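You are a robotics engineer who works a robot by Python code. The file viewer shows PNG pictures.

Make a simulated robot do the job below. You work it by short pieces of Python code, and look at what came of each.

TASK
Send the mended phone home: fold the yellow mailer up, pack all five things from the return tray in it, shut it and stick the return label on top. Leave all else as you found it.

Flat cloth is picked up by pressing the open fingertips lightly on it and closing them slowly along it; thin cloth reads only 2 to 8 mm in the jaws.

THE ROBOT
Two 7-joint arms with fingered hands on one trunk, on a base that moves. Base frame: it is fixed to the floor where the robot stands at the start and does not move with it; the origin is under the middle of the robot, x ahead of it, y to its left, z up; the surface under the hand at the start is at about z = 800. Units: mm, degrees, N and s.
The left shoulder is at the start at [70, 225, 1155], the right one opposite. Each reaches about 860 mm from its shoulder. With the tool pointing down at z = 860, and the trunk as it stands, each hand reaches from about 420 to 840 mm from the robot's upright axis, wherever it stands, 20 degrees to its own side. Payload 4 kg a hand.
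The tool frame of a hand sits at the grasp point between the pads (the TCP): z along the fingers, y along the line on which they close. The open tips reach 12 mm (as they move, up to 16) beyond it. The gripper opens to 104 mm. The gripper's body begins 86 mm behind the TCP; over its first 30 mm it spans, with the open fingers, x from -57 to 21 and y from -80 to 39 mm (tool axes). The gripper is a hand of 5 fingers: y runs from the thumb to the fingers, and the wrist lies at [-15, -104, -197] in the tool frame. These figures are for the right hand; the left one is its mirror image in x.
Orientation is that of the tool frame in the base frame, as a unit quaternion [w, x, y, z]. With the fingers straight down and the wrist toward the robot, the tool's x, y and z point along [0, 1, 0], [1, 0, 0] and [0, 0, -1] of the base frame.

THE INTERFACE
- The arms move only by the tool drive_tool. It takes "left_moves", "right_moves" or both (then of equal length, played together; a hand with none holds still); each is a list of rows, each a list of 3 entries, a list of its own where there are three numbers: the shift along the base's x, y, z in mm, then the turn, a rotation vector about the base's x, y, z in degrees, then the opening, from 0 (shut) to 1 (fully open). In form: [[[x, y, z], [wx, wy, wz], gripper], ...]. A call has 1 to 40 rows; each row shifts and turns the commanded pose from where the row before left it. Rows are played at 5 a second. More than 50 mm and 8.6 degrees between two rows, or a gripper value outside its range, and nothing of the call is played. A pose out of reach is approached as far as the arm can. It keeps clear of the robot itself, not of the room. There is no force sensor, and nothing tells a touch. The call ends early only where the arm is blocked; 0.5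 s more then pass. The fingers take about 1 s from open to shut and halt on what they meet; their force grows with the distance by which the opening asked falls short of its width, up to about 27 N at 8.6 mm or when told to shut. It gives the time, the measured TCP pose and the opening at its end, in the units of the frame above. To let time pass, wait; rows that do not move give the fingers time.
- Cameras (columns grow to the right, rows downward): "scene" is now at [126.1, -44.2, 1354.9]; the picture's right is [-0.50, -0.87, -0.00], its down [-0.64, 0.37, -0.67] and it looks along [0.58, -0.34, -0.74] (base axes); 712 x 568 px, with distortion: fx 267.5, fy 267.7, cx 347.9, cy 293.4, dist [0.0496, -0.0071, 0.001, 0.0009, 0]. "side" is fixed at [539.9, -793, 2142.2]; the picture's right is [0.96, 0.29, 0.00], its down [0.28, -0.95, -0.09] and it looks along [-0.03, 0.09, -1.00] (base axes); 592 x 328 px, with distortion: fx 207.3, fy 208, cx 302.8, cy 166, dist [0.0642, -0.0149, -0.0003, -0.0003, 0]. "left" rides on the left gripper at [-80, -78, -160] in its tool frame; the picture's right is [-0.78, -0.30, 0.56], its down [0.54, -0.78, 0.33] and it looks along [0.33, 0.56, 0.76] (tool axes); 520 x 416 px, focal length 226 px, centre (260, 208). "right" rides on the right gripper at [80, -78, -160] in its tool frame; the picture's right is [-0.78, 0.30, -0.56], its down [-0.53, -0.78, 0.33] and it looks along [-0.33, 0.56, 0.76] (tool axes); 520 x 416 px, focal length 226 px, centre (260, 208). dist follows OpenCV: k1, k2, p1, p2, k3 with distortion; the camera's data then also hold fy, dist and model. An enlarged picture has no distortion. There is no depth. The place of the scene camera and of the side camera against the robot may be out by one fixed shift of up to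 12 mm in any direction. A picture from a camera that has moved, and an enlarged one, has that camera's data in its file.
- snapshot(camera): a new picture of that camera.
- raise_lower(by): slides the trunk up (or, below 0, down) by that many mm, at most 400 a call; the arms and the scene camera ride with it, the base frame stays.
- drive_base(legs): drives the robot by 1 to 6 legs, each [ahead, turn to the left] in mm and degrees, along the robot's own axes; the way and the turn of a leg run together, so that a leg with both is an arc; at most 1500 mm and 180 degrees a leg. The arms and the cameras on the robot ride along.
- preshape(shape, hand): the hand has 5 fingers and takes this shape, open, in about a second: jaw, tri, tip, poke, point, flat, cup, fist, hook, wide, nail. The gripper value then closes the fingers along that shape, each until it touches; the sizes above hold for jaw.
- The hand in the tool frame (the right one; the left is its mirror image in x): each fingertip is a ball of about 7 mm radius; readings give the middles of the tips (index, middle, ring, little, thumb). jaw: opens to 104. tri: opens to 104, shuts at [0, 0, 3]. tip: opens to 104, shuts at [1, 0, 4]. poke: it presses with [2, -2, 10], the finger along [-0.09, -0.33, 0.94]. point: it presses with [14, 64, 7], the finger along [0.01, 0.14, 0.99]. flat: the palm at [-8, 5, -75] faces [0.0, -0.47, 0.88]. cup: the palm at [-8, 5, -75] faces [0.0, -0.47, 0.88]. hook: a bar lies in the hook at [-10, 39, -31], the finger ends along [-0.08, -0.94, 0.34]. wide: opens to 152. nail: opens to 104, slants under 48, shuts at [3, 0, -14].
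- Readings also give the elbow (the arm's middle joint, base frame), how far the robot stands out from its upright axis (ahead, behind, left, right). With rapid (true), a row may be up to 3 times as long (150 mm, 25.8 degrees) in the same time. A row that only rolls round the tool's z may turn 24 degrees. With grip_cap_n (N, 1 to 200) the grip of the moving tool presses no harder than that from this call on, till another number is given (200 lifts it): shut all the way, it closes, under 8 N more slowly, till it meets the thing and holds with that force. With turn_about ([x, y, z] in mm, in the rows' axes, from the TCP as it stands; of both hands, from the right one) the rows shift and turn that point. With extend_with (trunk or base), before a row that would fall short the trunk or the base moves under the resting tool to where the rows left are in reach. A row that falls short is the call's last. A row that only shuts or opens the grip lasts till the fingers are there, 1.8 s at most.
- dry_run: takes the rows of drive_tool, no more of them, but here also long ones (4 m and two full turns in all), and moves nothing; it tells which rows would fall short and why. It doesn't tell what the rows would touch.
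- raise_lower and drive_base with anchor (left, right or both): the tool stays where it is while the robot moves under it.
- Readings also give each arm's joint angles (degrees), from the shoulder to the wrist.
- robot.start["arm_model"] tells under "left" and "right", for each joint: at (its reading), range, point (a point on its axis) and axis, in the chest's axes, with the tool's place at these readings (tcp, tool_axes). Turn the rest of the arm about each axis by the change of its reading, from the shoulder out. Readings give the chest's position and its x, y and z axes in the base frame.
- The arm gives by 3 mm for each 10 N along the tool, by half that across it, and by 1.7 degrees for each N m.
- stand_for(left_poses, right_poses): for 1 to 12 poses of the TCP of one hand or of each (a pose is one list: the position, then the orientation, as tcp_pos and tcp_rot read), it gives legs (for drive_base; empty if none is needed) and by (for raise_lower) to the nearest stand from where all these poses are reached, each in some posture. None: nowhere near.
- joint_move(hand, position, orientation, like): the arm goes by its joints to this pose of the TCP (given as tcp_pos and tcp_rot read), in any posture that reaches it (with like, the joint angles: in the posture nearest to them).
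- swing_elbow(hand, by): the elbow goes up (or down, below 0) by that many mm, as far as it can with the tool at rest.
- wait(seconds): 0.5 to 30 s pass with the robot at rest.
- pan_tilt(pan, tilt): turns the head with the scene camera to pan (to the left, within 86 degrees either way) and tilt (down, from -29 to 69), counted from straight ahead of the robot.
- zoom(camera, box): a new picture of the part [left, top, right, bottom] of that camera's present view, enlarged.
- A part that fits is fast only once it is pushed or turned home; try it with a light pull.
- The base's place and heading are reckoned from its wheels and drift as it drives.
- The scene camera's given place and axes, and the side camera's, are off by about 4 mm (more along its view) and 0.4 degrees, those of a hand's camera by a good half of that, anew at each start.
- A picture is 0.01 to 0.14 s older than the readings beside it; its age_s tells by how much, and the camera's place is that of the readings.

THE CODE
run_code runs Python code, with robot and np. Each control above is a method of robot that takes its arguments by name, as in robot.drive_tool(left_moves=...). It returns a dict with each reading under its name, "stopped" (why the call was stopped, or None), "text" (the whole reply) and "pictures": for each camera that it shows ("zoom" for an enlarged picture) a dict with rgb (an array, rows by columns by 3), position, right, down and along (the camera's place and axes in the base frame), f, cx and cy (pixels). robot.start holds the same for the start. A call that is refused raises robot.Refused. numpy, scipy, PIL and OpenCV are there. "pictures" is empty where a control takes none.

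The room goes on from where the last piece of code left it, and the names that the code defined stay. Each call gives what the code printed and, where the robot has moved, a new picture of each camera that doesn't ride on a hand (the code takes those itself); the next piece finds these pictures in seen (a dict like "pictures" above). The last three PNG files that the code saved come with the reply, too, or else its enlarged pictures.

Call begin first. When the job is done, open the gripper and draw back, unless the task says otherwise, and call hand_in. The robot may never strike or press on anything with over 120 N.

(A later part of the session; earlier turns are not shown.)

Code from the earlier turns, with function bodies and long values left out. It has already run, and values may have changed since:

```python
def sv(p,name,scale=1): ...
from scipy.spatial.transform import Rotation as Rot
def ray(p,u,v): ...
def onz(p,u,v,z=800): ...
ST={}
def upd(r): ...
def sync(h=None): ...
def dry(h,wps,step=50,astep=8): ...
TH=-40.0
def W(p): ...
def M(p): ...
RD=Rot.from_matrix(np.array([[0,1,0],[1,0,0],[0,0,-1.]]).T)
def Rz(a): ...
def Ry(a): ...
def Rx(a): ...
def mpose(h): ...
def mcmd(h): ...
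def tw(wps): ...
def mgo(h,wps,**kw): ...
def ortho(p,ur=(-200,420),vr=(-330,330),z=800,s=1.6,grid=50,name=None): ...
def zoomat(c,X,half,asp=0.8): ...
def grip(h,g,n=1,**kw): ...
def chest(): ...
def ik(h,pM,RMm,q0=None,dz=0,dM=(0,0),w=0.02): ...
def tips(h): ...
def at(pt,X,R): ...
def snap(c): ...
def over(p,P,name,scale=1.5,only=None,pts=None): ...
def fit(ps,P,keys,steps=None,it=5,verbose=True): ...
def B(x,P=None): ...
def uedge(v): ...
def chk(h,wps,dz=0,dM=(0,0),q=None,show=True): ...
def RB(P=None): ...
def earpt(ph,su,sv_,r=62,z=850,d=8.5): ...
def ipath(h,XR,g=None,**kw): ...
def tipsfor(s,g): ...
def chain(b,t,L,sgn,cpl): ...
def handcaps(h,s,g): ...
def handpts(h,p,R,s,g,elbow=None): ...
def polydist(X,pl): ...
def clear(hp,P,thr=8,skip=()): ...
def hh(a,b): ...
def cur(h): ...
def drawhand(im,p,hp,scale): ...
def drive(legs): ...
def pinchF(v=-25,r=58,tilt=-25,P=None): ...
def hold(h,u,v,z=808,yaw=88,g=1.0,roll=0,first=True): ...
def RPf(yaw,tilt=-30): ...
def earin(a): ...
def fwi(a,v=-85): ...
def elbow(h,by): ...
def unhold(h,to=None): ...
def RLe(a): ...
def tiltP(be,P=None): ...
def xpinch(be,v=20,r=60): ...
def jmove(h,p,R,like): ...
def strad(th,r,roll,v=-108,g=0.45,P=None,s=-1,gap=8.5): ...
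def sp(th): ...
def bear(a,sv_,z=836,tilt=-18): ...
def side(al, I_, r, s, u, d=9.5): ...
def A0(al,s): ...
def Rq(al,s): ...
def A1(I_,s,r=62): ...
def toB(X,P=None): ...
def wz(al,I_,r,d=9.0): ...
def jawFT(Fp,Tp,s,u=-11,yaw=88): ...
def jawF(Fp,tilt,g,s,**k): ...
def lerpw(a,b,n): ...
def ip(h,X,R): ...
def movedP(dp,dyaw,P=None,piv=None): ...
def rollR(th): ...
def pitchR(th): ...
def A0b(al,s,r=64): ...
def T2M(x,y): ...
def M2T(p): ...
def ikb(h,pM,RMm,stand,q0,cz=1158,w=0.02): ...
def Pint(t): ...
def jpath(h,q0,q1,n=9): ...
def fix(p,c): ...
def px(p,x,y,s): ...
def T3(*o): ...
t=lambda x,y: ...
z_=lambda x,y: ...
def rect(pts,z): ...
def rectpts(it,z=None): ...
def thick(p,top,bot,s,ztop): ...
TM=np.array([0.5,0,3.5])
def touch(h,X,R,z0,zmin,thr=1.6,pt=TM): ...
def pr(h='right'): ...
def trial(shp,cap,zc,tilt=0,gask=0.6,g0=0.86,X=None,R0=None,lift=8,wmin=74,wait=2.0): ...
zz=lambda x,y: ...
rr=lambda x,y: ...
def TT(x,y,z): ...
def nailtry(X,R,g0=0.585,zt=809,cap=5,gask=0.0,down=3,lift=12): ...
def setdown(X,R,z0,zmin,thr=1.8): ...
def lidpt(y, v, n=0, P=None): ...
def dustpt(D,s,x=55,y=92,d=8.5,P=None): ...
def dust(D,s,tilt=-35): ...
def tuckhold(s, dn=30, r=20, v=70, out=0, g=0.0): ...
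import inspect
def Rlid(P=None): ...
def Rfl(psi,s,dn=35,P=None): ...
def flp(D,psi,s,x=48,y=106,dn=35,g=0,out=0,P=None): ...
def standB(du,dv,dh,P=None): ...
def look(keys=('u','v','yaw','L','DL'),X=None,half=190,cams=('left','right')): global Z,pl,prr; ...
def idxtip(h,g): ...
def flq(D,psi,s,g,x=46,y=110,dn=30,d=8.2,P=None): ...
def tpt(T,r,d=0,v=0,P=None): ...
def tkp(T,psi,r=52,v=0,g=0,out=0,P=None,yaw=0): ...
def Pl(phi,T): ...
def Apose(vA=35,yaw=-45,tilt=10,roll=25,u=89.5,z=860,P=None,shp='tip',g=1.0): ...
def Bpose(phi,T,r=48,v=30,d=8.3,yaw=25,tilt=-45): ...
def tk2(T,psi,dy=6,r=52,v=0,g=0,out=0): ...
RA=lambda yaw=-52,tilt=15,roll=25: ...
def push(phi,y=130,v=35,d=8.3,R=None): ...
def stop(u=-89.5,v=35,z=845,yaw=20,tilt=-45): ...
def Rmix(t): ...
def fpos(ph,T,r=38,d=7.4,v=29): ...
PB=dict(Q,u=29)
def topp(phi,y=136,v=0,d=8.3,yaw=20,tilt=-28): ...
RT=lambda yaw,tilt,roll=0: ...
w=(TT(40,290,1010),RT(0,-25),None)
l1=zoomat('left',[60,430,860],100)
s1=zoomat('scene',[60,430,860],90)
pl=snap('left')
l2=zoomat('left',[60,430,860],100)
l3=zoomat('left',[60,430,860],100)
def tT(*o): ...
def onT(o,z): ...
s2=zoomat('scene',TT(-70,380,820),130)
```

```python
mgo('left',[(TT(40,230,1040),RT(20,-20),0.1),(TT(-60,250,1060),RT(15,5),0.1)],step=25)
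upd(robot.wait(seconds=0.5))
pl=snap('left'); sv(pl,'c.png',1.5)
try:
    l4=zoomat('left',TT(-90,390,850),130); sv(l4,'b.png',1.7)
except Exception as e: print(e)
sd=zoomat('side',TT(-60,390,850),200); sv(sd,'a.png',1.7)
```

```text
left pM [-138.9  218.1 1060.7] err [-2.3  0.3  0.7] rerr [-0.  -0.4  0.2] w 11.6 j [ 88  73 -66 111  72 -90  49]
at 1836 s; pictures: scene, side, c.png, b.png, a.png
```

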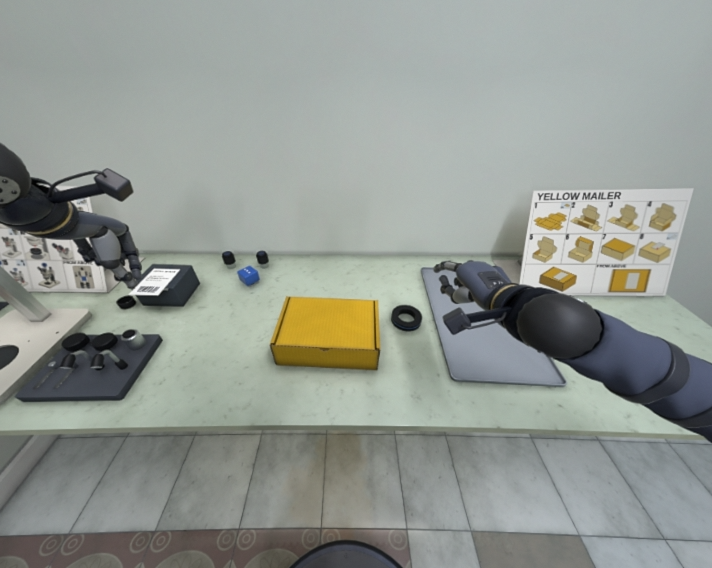

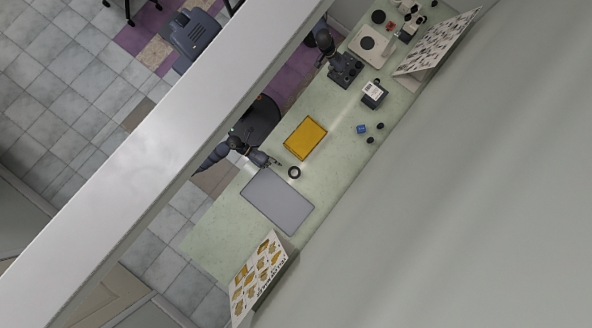

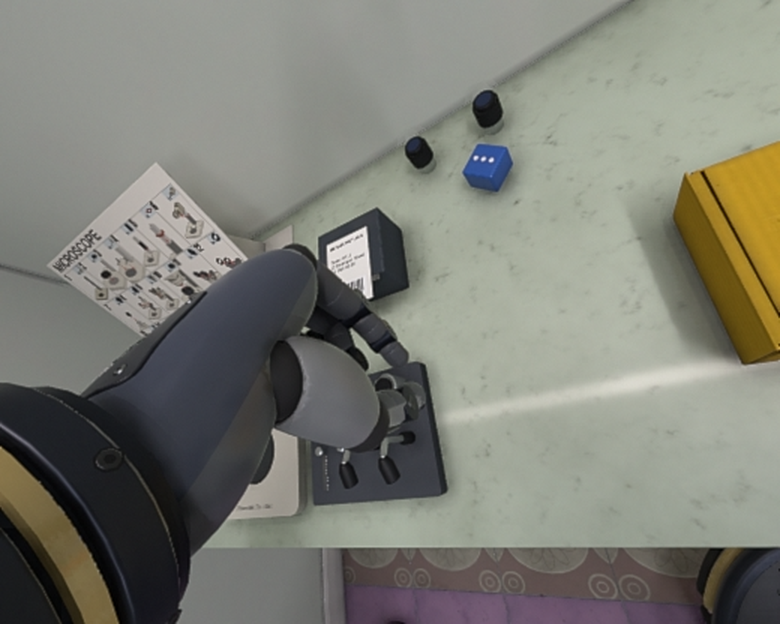

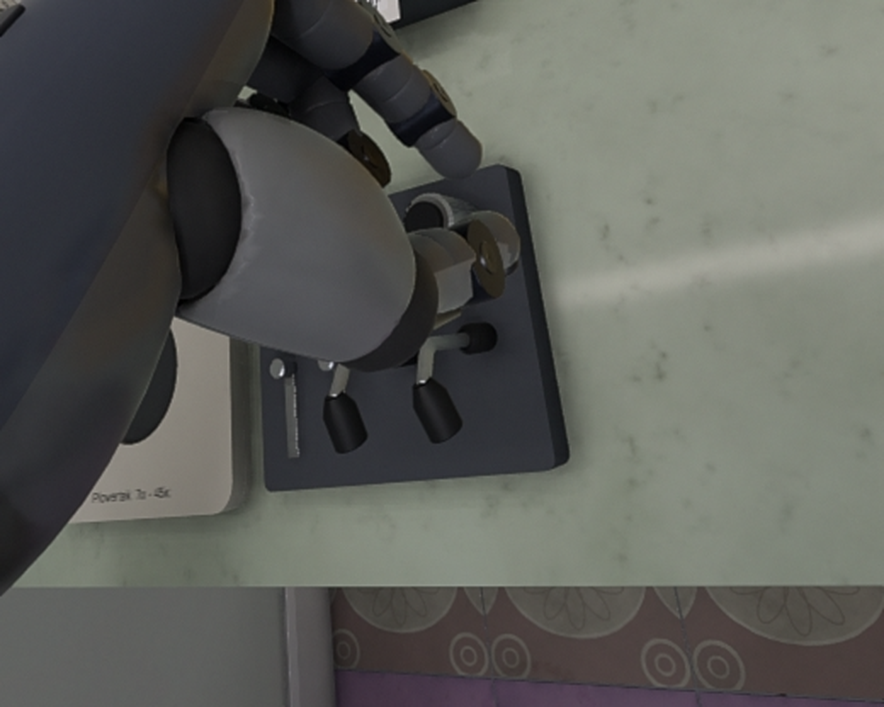

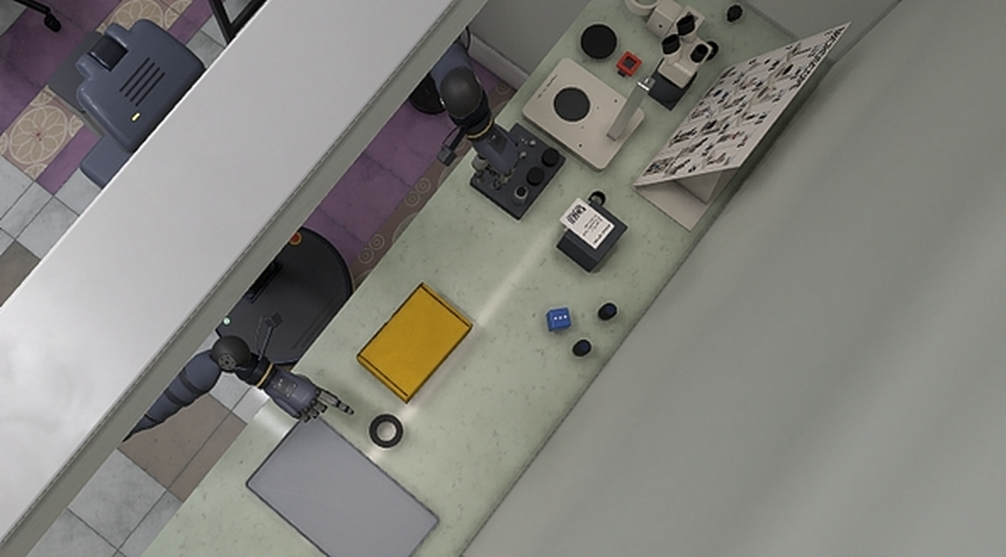

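```python
l1h=tT(px(l4,438,410,1.7),px(s2,338,364,1.3)); l2h=tT(px(l4,345,424,1.7),px(s2,240,362,1.3))
l1b=tT(px(l4,428,350,1.7),px(s2,368,331,1.3)); kn=tT(px(l4,428,212,1.7),px(s2,442,267,1.3))
print(l1h,l2h,l1b,kn,'tray corner',tT(px(l4,553,468,1.7),px(s2,410,486,1.3)),tT(px(l4,506,166,1.7),px(s2,546,272,1.3)))
obs=[(TT(*l1h[0]),22),(TT(*l2h[0]),22),(TT(*l1b[0]),8),(TT(*(l1b[0]+l2h[0]-l1h[0])),8),(TT(*(kn[0]-[0,0,12])),24)]
obs+=[(TT(kn[0][0],kn[0][1]+dy,825),30) for dy in (52,104)]
def obsclear(hp): return min((round(float((np.linalg.norm(hp[0]-c,axis=1)-hp[1]-r).min())),i,str(hp[2][(np.linalg.norm(hp[0]-c,axis=1)-hp[1]).argmin()])) for i,(c,r) in enumerate(obs))
for yaw in (-2,10,20,30,40):
    for dn in (30,36,42,50):
        R=RT(yaw,dn-90); p=at(TM,TT(112,412,872),R); q,e,pts=ik('left',p,R)
        hp=handpts('left',p,R,'tip',0.3,pts[0]); hp2=handpts('left',p+TT(-30,0,0),R,'tip',0.3,pts[0])
        print(yaw,dn,q.astype(int),e,obsclear(hp),obsclear(hp2),'minz',round((hp[0][:,2]-hp[1]).min()),'elbow',M2T(pts[0]).round(),pts[0][2])
```

```text
(array([-114.8,  368.9,  892.5]), [0.8, 0.8]) (array([-116.1,  421.6,  895.8]), [0.9, 0.9]) (array([-87.8, 374.3, 886.1]), [1.3, 1.3]) (array([-16.7, 383.9, 859.6]), [1.6, 1.6]) tray corner (array([-150. ,  348.1,  820.3]), [2.2, 2.2]) (array([  7.3, 346.2, 825. ]), [0.4, 0.4])
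-2 30 [ 38  60 -59  58  61  33  16] 0.0 (-45, 1, 'forearm') (-44, 1, 'wrist') minz 843 elbow [-388.  378.] 1018.0
-2 36 [ 41  63 -60  61  61  25  17] 0.0 (-43, 1, 'wrist') (-44, 1, 'wrist') minz 845 elbow [-391.  387.] 1032.0
-2 42 [ 44  65 -63  64  59  18  20] 0.0 (-23, 1, 'wrist') (-27, 1, 'wrist') minz 847 elbow [-391.  392.] 1046.0
-2 50 [ 55  67 -75  65  52  10  31] 0.0 (7, 1, 'wrist') (0, 1, 'wrist') minz 850 elbow [-383.  397.] 1072.0
10 30 [ 59  64 -95  68 -70 -45 163] 0.1 (-40, 0, 'forearm') (-36, 0, 'wrist') minz 843 elbow [-366.  387.] 1063.0
10 36 [ 60  66 -93  71 -65 -37 158] 0.1 (-37, 0, 'wrist') (-33, 0, 'wrist') minz 845 elbow [-373.  393.] 1073.0
10 42 [ 54  67 -79  73 -58 -26 146] 0.1 (-18, 0, 'wrist') (-19, 0, 'wrist') minz 847 elbow [-385.  395.] 1066.0
10 50 [ 26  55 -24  74  19 -14  41] 0.0 (10, 0, 'forearm') (5, 1, 'wrist') minz 850 elbow [-405.  367.] 984.0
20 30 [  62   62 -100   72  -51  -53  147] 0.1 (-41, 0, 'forearm') (-46, 0, 'wrist') minz 843 elbow [-353.  381.] 1067.0
20 36 [ 58  64 -89  75 -47 -44 138] 0.1 (-34, 0, 'forearm') (-42, 0, 'wrist') minz 845 elbow [-368.  387.] 1064.0
20 42 [ 50  65 -73  77 -37 -36 123] 0.1 (-16, 0, 'wrist') (-23, 0, 'wrist') minz 847 elbow [-381.  390.] 1053.0
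20 50 [ 39  62 -51  78 -14 -29  91] 0.1 (11, 0, 'forearm') (4, 0, 'wrist') minz 850 elbow [-390.  386.] 1030.0
30 30 [ 61  59 -96  74 -40 -61 135] 0.0 (-10, 0, 'forearm') (-13, 0, 'wrist') minz 843 elbow [-341.  371.] 1056.0
30 36 [ 58  61 -88  77 -34 -55 127] 0.0 (-4, 0, 'forearm') (-11, 0, 'wrist') minz 845 elbow [-353.  378.] 1056.0
30 42 [ 55  62 -80  79 -26 -49 117] 0.0 (7, 0, 'forearm') (-2, 0, 'wrist') minz 847 elbow [-361.  382.] 1055.0
30 50 [ 54  62 -72  80 -12 -45 102] 0.0 (26, 0, 'forearm') (17, 0, 'wrist') minz 850 elbow [-365.  383.] 1055.0
40 30 [ 62  54 -96  73 -31 -70 128] 0.0 (17, 0, 'forearm') (17, 4, 'thenar') minz 843 elbow [-321.  355.] 1050.0
40 36 [ 61  56 -90  76 -25 -66 121] 0.0 (22, 0, 'forearm') (20, 0, 'wrist') minz 845 elbow [-329.  363.] 1052.0
40 42 [ 60  57 -85  78 -19 -62 114] 0.0 (31, 0, 'forearm') (25, 0, 'wrist') minz 847 elbow [-336.  367.] 1055.0
40 50 [ 60  58 -79  78  -8 -58 103] 0.0 (45, 0, 'forearm') (34, 4, 'thumbP') minz 850 elbow [-340.  371.] 1059.0
at 1836 s; pictures: none, as the robot has not moved
```

```python
RL=RT(40,31-90)
PIN=TT(112,413,871)
hd=Rz(18.6+40).apply([1,0,0])
def lp(back=0,up=0,g=0.3,R=RL): return at(TM,PIN-hd*back+[0,0,up],R),R,g
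wl=[(TT(0,270,1050),RT(28,-30),0.3),lp(40,110),lp(35,50),lp(32,0)]
chk('left',wl)
p,R=mcmd('left'); prev=(p,R,0.1); q=None
for w in wl+[lp()]:
    for x in lerpw(prev,w,3):
        q,e,pts=ik('left',x[0],x[1],q0=q); c=obsclear(handpts('left',x[0],x[1],'tip',0.3,pts[0])); print(c,end=' ')
    prev=w; print()
dry('left',tw(wl+[lp()]))
sync('left')
mgo('left',wl[:3],step=20)
print(M2T(M(ST['left_elbow'])),ST['left_elbow'][2])
Z=zoomat('scene',TT(20,380,880),150); sv(Z,'a.png',1.3); pl=snap('left'); sv(pl,'b.png',1.5)
```

```text
left [ -86.  256. 1050.] [ 77  73 -71 123  25 -80  78] 0.0 elbow [-504.  263. 1131.] wrist [-227.  129. 1169.]
left [-48. 390. 983.] [ 63  65 -83  96 -24 -74 108] 0.0 elbow [-471.  255. 1083.] wrist [-177.  208.  995.]
left [-45. 394. 923.] [ 59  61 -85  89 -29 -74 116] 0.0 elbow [-456.  247. 1060.] wrist [-174.  212.  935.]
left [-43. 397. 873.] [ 55  57 -87  81 -33 -73 122] 0.0 elbow [-442.  237. 1038.] wrist [-172.  215.  885.]
(176, 0, 'thumb') (174, 0, 'thumb') (175, 0, 'thumb') 
(154, 4, 'thumb') (125, 4, 'thumb') (86, 0, 'wrist') 
(72, 0, 'wrist') (59, 0, 'wrist') (49, 0, 'wrist') 
(43, 0, 'wrist') (39, 0, 'wrist') (30, 4, 'little') 
(28, 0, 'forearm') (22, 0, 'forearm') (16, 0, 'forearm') 
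every row is in reach
left fingertips at the last pose, as now bent (base frame): [[760.0, -82.0, 880.0], [707.0, -89.0, 893.0], [694.0, -76.0, 894.0], [685.0, -68.0, 897.0], [746.0, -85.0, 859.0]]
left pM [-46.5 393.7 920. ] err [-1.6 -0.8 -2.8] rerr [-0.1  0.5  0.2] w 32.2 j [ 60  61 -86  89 -28 -74 116]
[-351.08  379.78] 1059.3
at 1840 s; pictures: scene, side, a.png, b.png
```

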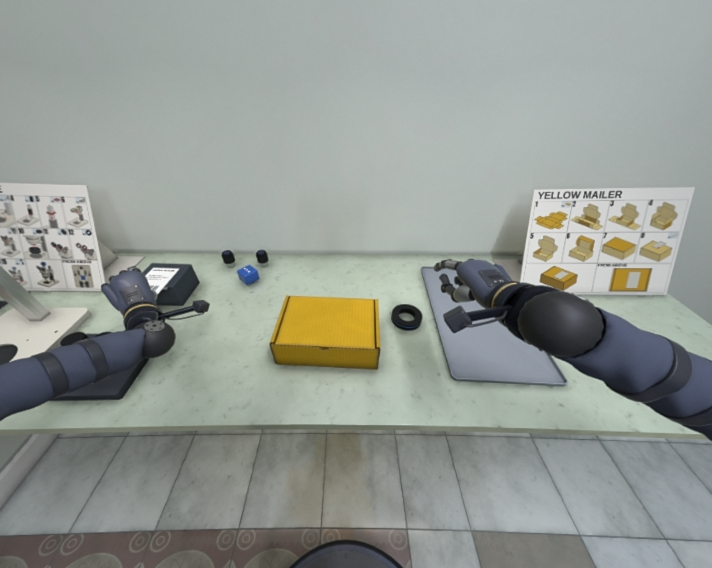

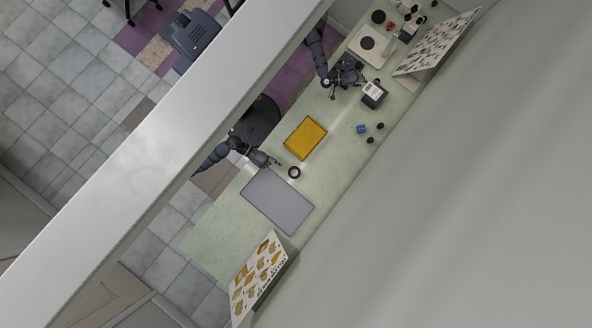

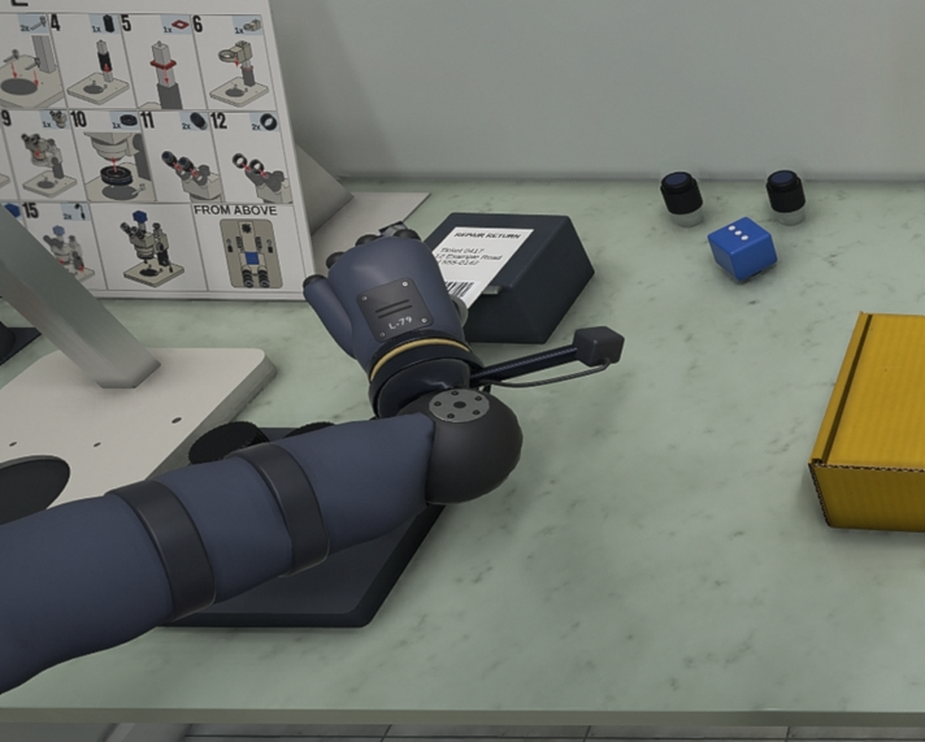

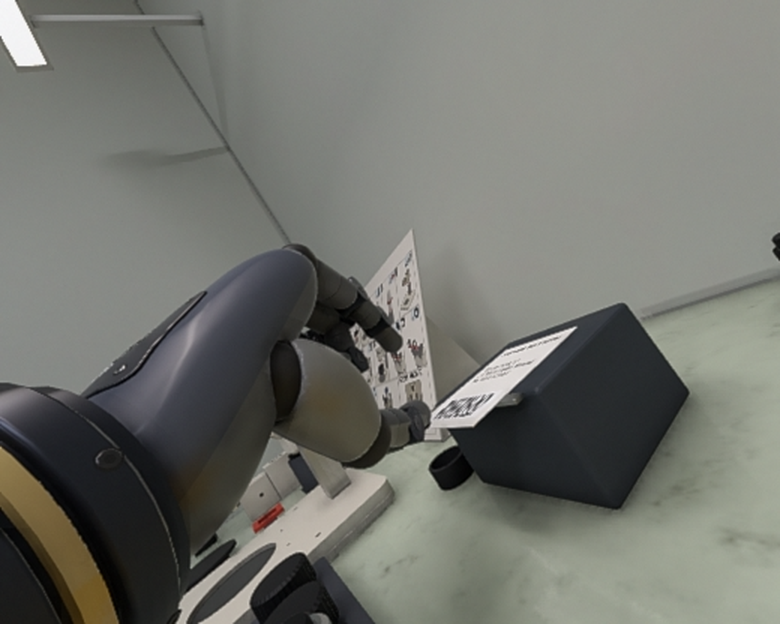

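```python
RL=RT(46,32-90); hd=Rz(18.6+46).apply([1,0,0])
def lp(back=0,up=0,g=0.3,R=RL): return at(TM,PIN-hd*back+[0,0,up],R),R,g
q=None
for w in (lp(36,50),lp(36,0),lp(0,0)):
    q,e,pts=ik('left',w[0],w[1],q0=q); print(q.astype(int),e,obsclear(handpts('left',w[0],w[1],'tip',0.3,pts[0])))
mgo('left',[lp(38,50),lp(38,20)],step=10); upd(robot.wait(seconds=0.5))
l5=zoomat('left',TT(120,413,875),60)
lab=np.array([TT(99.5,377,871),TT(102,454,871),TT(217,450,873),TT(214.5,373,873)])
over(l5,None,'a.png',1.7,pts=np.r_[lab,tips('left')[[0,4]],[PIN]])
print([np.r_[M2T(t)[:2],t[2]].round(1) for t in tips('left')[[0,4]]])
```

```text
[ 60  58 -85  87 -25 -80 112] 0.0 (66, 0, 'forearm')
[ 56  54 -86  81 -28 -79 118] 0.0 (34, 4, 'little')
[ 58  52 -86  72 -28 -73 119] 0.0 (30, 0, 'forearm')
left pM [-43.5 390.6 890.6] err [-0.8  0.7 -2.3] rerr [0.2 0.3 0.2] w 32.2 j [ 57  56 -85  84 -27 -80 115]
[array([ 93.9, 395.9, 908. ]), array([ 77.1, 377. , 869.8])]
at 1842 s; pictures: scene, side, a.png
```

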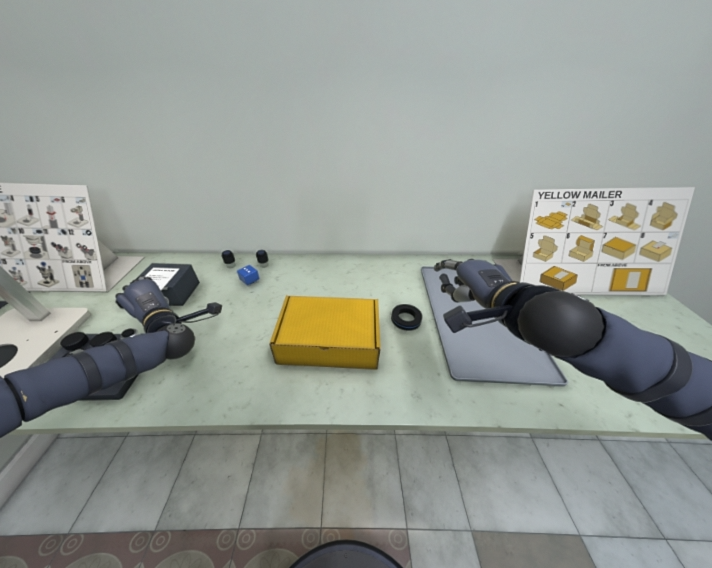

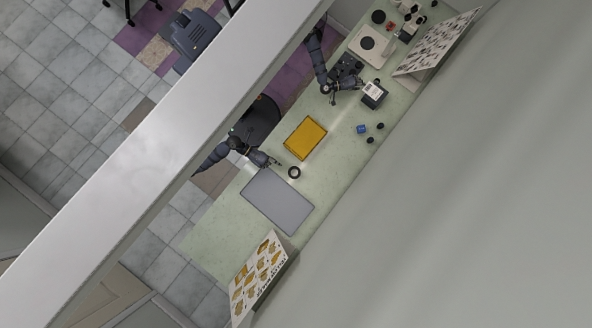

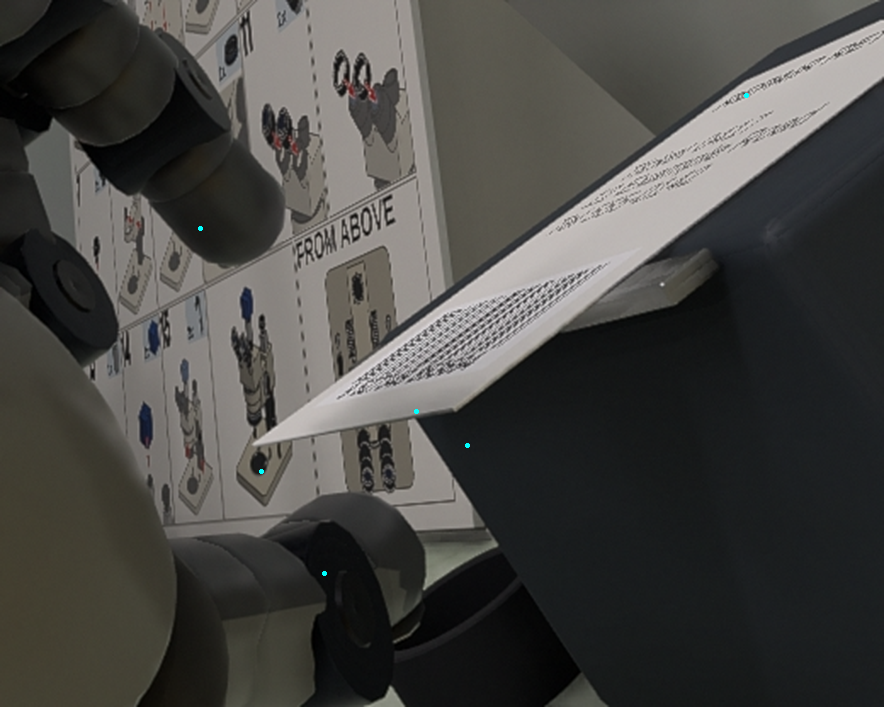

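```python
print(tT(px(l5,457,409,1.7),px(l2,538,509,1.7)),tT(px(l5,252,445,1.7),px(l2,333,608,1.7)),tT(px(l5,680,300,1.7),px(l2,551,439,1.7)))
PIN=TT(112,412,873)
sync('left')
mgo('left',[lp(38,0),lp(20,0),lp(0,0)],step=6); upd(robot.wait(seconds=0.5)); pr('left')
print([np.r_[M2T(t)[:2],t[2]].round(1) for t in tips('left')[[0,4]]])
l6=zoomat('left',TT(120,413,875),60); over(l6,None,'a.png',1.7,pts=np.r_[tips('left')[[0,4]],[PIN]])
sd=zoomat('side',TT(120,413,875),70); sv(sd,'b.png',1.7)
```

```text
(array([ 99.1, 376.2, 874.2]), [1.6, 1.6]) (array([101.4, 452.8, 874.5]), [1.5, 1.5]) (array([123.6, 363.5, 870.9]), [1.7, 1.7])
left pM [-26.2 422.1 874.5] err [-0.1 -1.2 -0.4] rerr [-0.3 -0.   0.2] w 32.2 j [ 58  52 -85  72 -28 -73 119]
w 32.2 err [-0.4 -1.2 -0.5] tips [[-20.2, 436.5, 891.7], [-30.0, 413.0, 853.6]]
[array([120. , 420.2, 891.7]), array([103.3, 401. , 853.6])]
at 1845 s; pictures: scene, side, a.png, b.png
```

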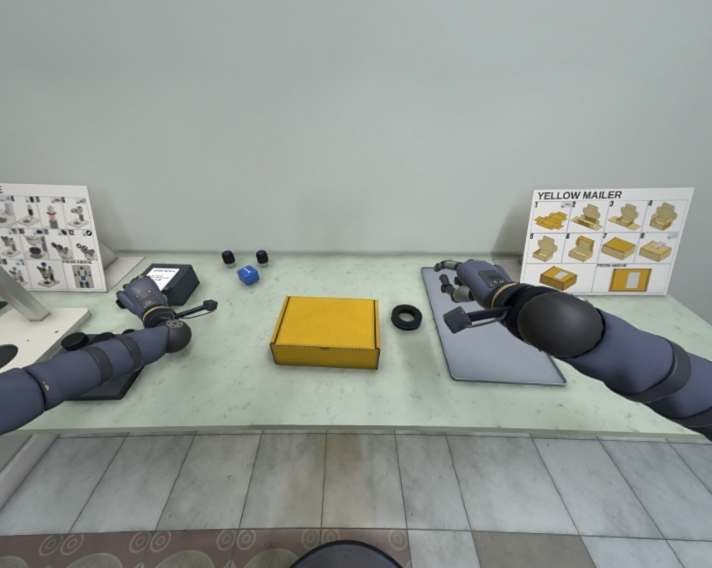

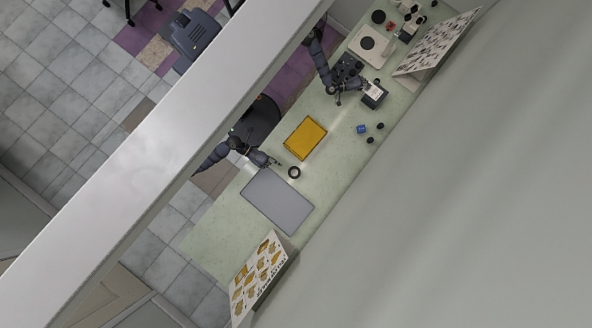

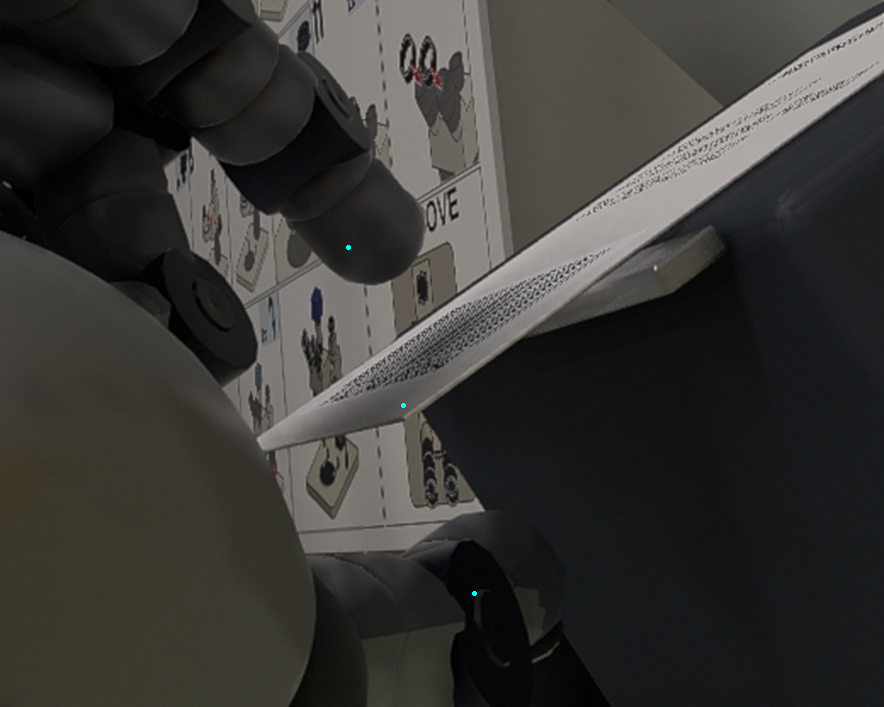

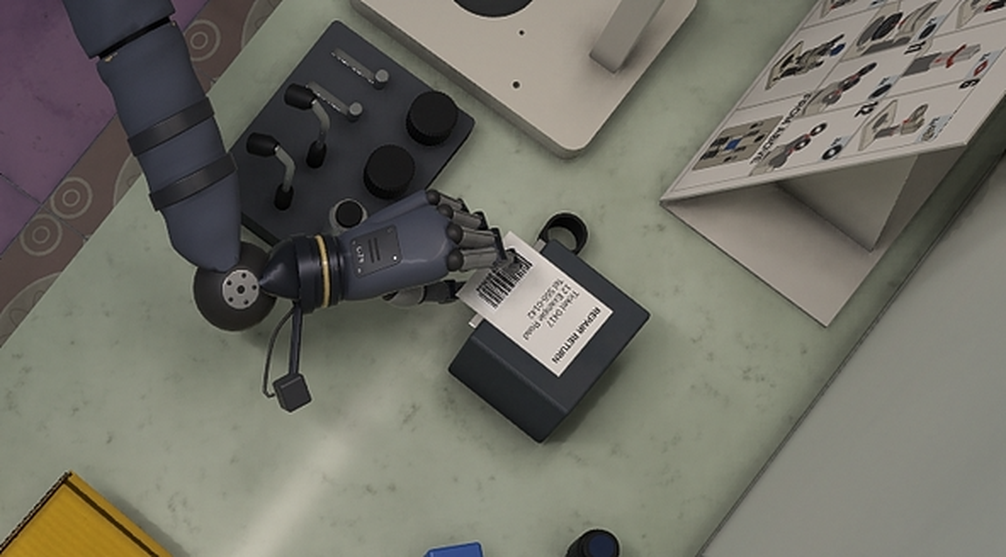

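```python
PIN=TT(113.5,412,873)
mgo('left',[lp(0,0,g=0.3),lp(0,0,g=0.2),lp(0,0,g=0.1),lp(0,0,g=0.05)],step=2,quiet=True,grip_cap_n=12)
grip('left',0,2); upd(robot.wait(seconds=0.5)); pr('left')
print([np.r_[M2T(t)[:2],t[2]].round(1) for t in tips('left')[[0,4]]])
l6=zoomat('left',TT(140,413,875),80); sv(l6,'a.png',1.7)
sd=zoomat('side',TT(120,413,875),70); sv(sd,'b.png',1.7)
```

```text
w 9.8 err [-0.9 -0.8  2.4] tips [[-21.5, 428.3, 882.6], [-25.6, 420.4, 872.0]]
[array([116.3, 412.8, 882.6]), array([109.8, 406.6, 872. ])]
at 1849 s; pictures: scene, side, a.png, b.png
```

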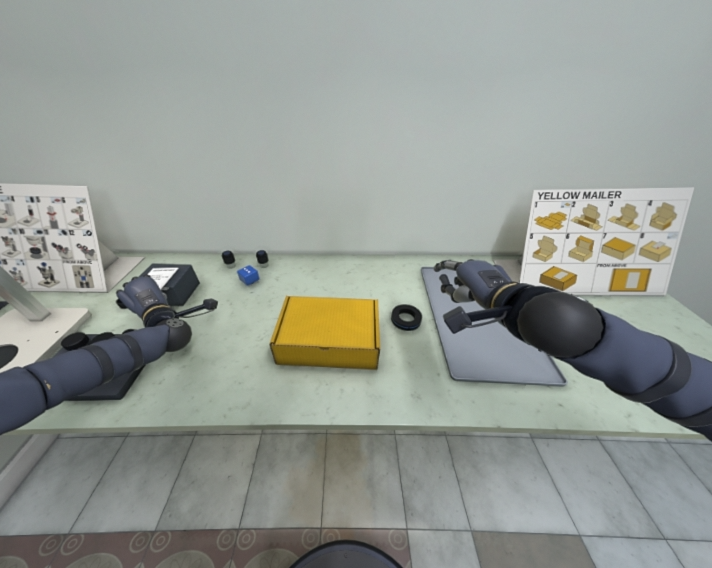

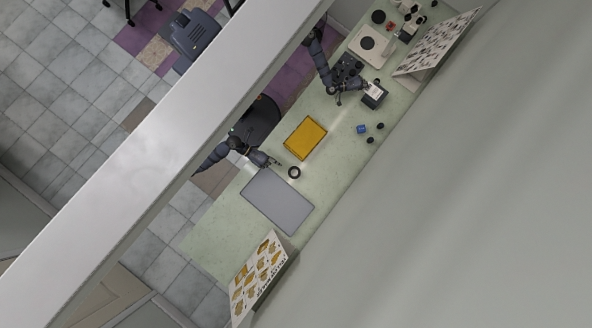

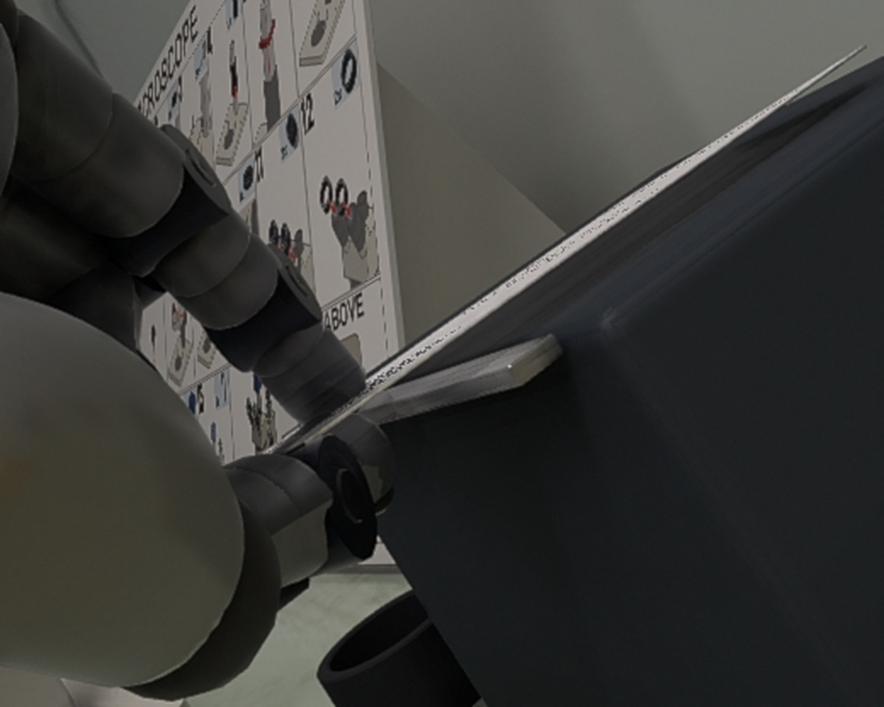

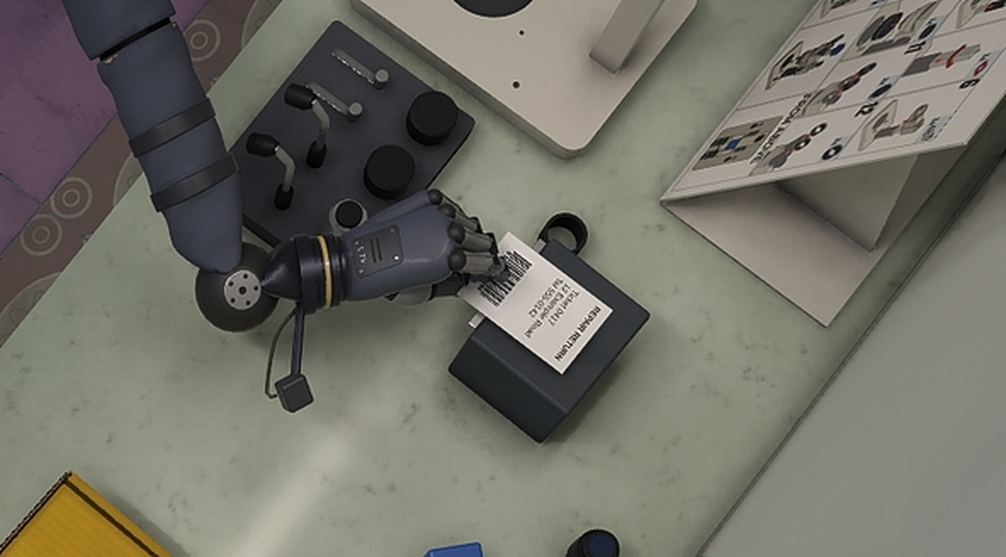

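```python
mgo('left',[lp(0,10,g=0),lp(0,25,g=0)],step=3); pr('left')
l6=zoomat('left',TT(140,413,885),90); sv(l6,'c.png',1.5)
mgo('left',[lp(0,60,g=0),lp(5,110,g=0)],step=5); upd(robot.wait(seconds=0.5)); pr('left')
pl=snap('left'); sv(pl,'a.png',1.7)
sd=zoomat('side',TT(130,413,960),70); sv(sd,'b.png',1.7)
```

```text
left pM [-25.4 424.7 900.7] err [-0.8  0.9  0.8] rerr [-0.3  0.   0.4] w 4.1 j [ 59  54 -84  76 -26 -73 116]
w 4.1 err [-0.8  0.9  0.8] tips [[-21.3, 429.5, 904.2], [-25.4, 422.2, 893.5]]
left pM [-27.2 418.  984.8] err [-0.4 -1.2 -0.1] rerr [-0.3  0.1  0.2] w 1.4 j [ 66  59 -81  86 -20 -75 105]
w 1.4 err [-0.5 -0.8  0. ] tips [[-23.7, 423.5, 987.7], [-26.3, 416.8, 979.1]]
at 1855 s; pictures: scene, side, c.png, a.png, b.png
```

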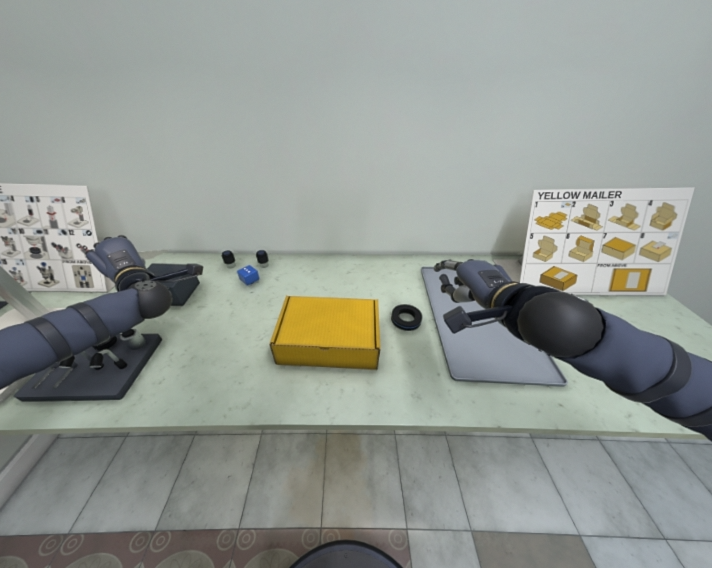

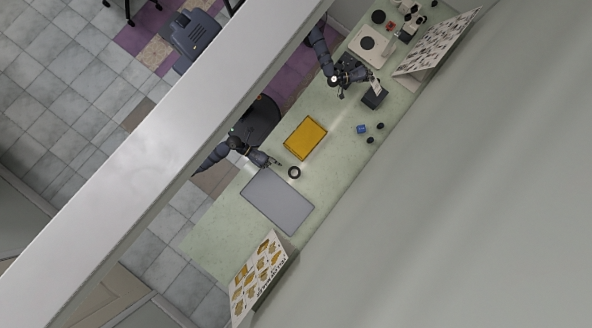

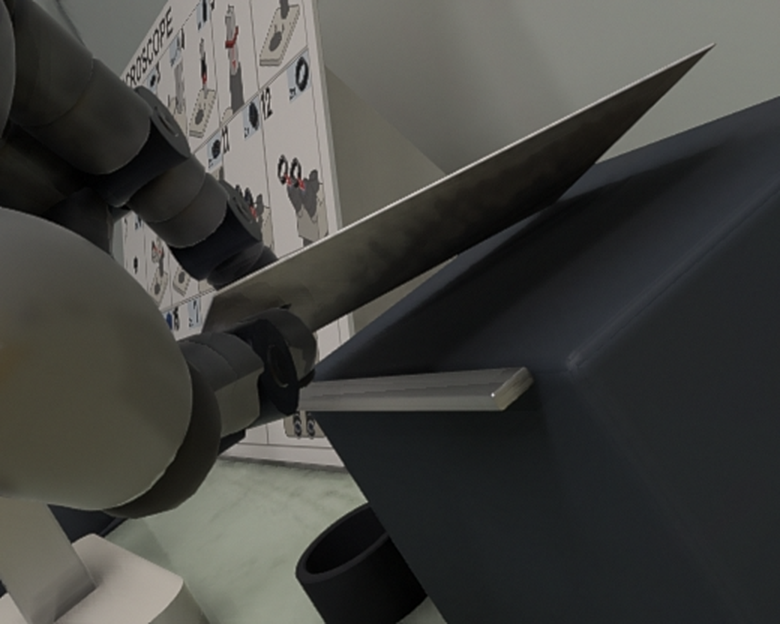

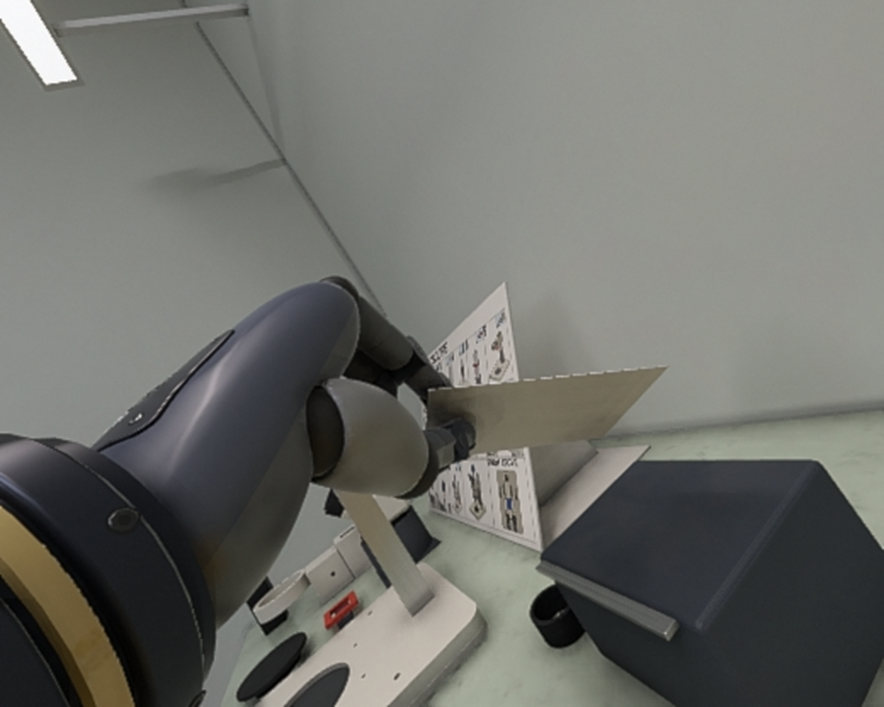

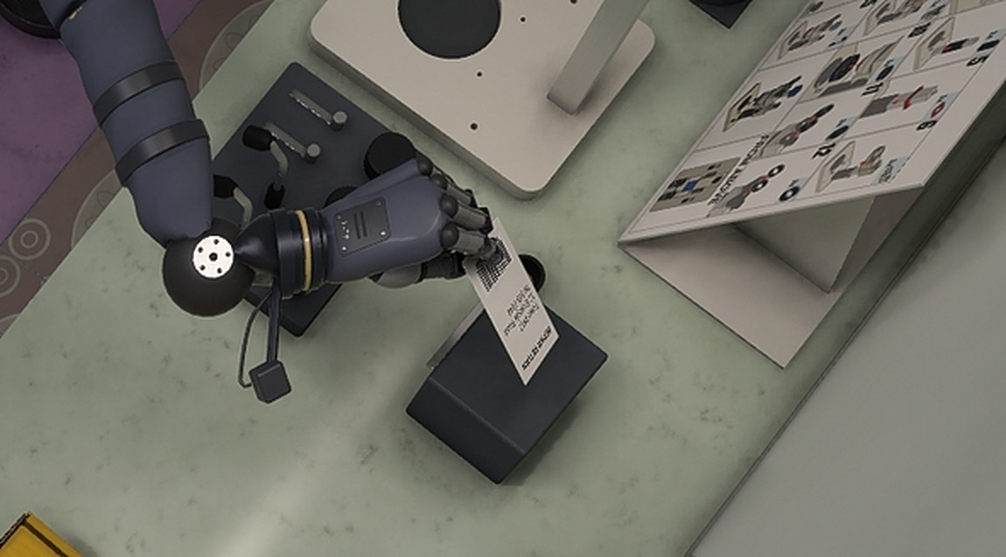

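```python
from scipy.optimize import least_squares
LL,LWd=115.,76.5
LC={'NR':[-LL/2,-LWd/2,0],'NL':[-LL/2,LWd/2,0],'FL':[LL/2,LWd/2,0],'FR':[LL/2,-LWd/2,0]}
def fitlab(obs,c0,R0):
    def f(x):
        R=Rot.from_rotvec(x[3:])*R0; r=[]
        for k,o,w in obs:
            X=x[:3]+R.apply(LC[k]); O,d=ray(o[0],o[1],o[2]); d=d/np.linalg.norm(d); e=W(X)-O; r+=list(w*(e-d*(e@d)))
        return r
    s=least_squares(f,np.r_[c0,0,0,0]); R=Rot.from_rotvec(s.x[3:])*R0
    print('res',np.linalg.norm(np.reshape(s.fun,(-1,3)),axis=1).round(1)); return s.x[:3],R
obs=[('NR',px(pl,428,389,1.7),1),('FR',px(pl,668,366,1.7),1),('FL',px(pl,604,437,1.7),1),
     ('NL',px(sd,497,216,1.7),.4),('FL',px(sd,559,339,1.7),.4),('FR',px(sd,526,384,1.7),.4)]
p,R=mpose('left')
cL,RLb=fitlab(obs,TT(150,400,960),Rz(18.6)*Ry(20)*Rx(-25))
print('centre T',M2T(cL),cL[2],'ypr',(Rz(-18.6)*RLb).as_euler('ZYX',degrees=True).round(1))
cT=R.inv().apply(cL-p); RTl=R.inv()*RLb
print('in tool',cT.round(1),RTl.as_matrix().round(2))
print('tips in label frame',RLb.inv().apply(tips('left')[[0,4]]-cL).round(1))
over(pl,None,'a.png',1.7,pts=cL+RLb.apply(np.array(list(LC.values()))))
```

```text
res [1.1 1.9 0.9 0.6 1.2 1.2]
centre T [145.63 396.8 ] 963.5268616842206 ypr [-10.8  26.9 -28.1]
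in tool [-33.3  -7.3  28.5] [[-0.75  0.66 -0.08]
 [-0.12 -0.02  0.99]
 [ 0.65  0.75  0.1 ]]
tips in label frame [[-41.9   2.3   7.9]
 [-41.1   1.1  -3.2]]
at 1855 s; pictures: a.png
```

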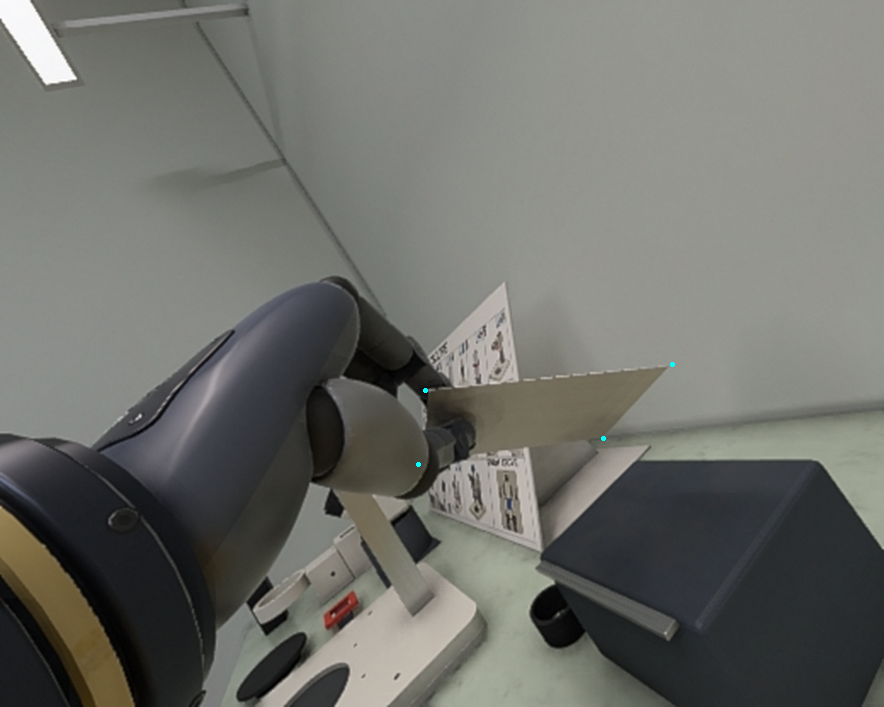

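```python
PB.update(L=180-88.7+1.5,T=85)
Z=zoomat('scene',B([0,0,850]),140); Q=fit([Z],PB,['u','v','yaw']); over(Z,Q,'a.png',1.3,only=['L','F','SL','SR'])
PB=dict(Q,u=(Q['u']+29)/2); print(PB)
ZL=880.5
def labpose(th,dz=0,du=0,dv=0,dyaw=0,roll=0):
    Rl=RB()*Rz(dyaw)*Ry(th)*Rx(roll); far=B([2+LL/2+du,-20+dv,ZL+dz]); c=far-Rl.apply([LL/2,0,0])
    R=Rl*RTl.inv(); return c-R.apply(cT),R,0.0
qL=np.array(ST['left_joint angles'])
for th in (22,26,32):
    w=labpose(th); q,e,pts=ik('left',w[0],w[1]); print(th,q.astype(int),e,toB(pts,PB).round(),clear(handpts('left',w[0],w[1],'tip',0.0,pts[0]),PB,25)[:6])
for st_ in [(-565,-27,5),(-565,-27,25),(-600,-150,15),(-520,-230,25),(-640,-27,5),(-560,-120,12)]:
    w=labpose(26); print(st_,ikb('left',w[0],w[1],standB(*st_),qL,1152)[:2],ikb('left',w[0],w[1],standB(*st_),qL,1050)[:2])
print(toB(M(chest()[0]),PB),ST['robot x, y, heading'][2]-TH-PB['yaw'])
```

```text
{'u': 28.0, 'v': -77.2, 'yaw': 15.4, 'F': 90, 'FR': 90, 'FL': 90, 'B': 88.7, 'L': 92.8, 'BR': 90, 'SR': 90, 'IR': 180, 'BL': 90, 'roll': 0, 'z': 0, 'pitch': 0, 'SL': 90, 'IL': 180, 'DL': 95.0, 'T': 85, 'DR': 95} cost 144
{'u': 28.5, 'v': -77.25, 'yaw': 15.4375, 'F': 90, 'FR': 90, 'FL': 90, 'B': 88.7, 'L': 92.8, 'BR': 90, 'SR': 90, 'IR': 180, 'BL': 90, 'roll': 0, 'z': 0, 'pitch': 0, 'SL': 90, 'IL': 180, 'DL': 95.0, 'T': 85, 'DR': 95}
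22 [  38   -2  -80   75  -81 -112   69] 0.0 [[-308.  132.  890.]
 [-198. -156.  853.]] [(7, 'F', 'thenar'), (12, 'L', 'thenar'), (12, 'T', 'thenar'), (13, 'F', 'thumbP'), (15, 'L', 'thumbP'), (15, 'T', 'thumbP')]
26 [  40   -2  -81   79  -76 -112   65] 0.0 [[-301.  137.  896.]
 [-200. -156.  871.]] [(17, 'F', 'thenar'), (21, 'L', 'thenar'), (21, 'T', 'thenar'), (23, 'F', 'thumbP'), (24, 'L', 'thumbP'), (24, 'T', 'thumbP')]
32 [  42   -1  -81   83  -70 -112   60] 0.0 [[-290.  142.  906.]
 [-199. -155.  899.]] []
(-565, -27, 5) (array([  39,  -12,  -82,   68,  -77, -112,   67]), 0.0) (array([  47,  -11,  -79,   82,  -76, -112,   52]), 0.0)
(-565, -27, 25) (array([ 36, -20, -90,  67, -78, -94,  72]), 34.8) (array([ 48, -20, -90,  79, -68, -98,  60]), 34.2)
(-600, -150, 15) (array([  54,   -4,  -97,   73,  -55, -112,   79]), 0.0) (array([  61,   -1,  -91,   87,  -54, -112,   65]), 0.0)
(-520, -230, 25) (array([  52,    5, -101,   91,  -61, -112,   77]), 0.0) (array([  60,    6,  -95,  104,  -57, -112,   63]), 0.0)
(-640, -27, 5) (array([  54,  -17,  -95,   48,  -50, -112,   83]), 0.0) (array([  60,  -13,  -86,   66,  -56, -112,   66]), 0.0)
(-560, -120, 12) (array([  44,   -2,  -89,   80,  -70, -112,   69]), 0.0) (array([  51,   -1,  -84,   93,  -68, -112,   55]), 0.0)
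[-571.13  -76.1  1147.2 ] 3.5625
at 1855 s; pictures: a.png
```

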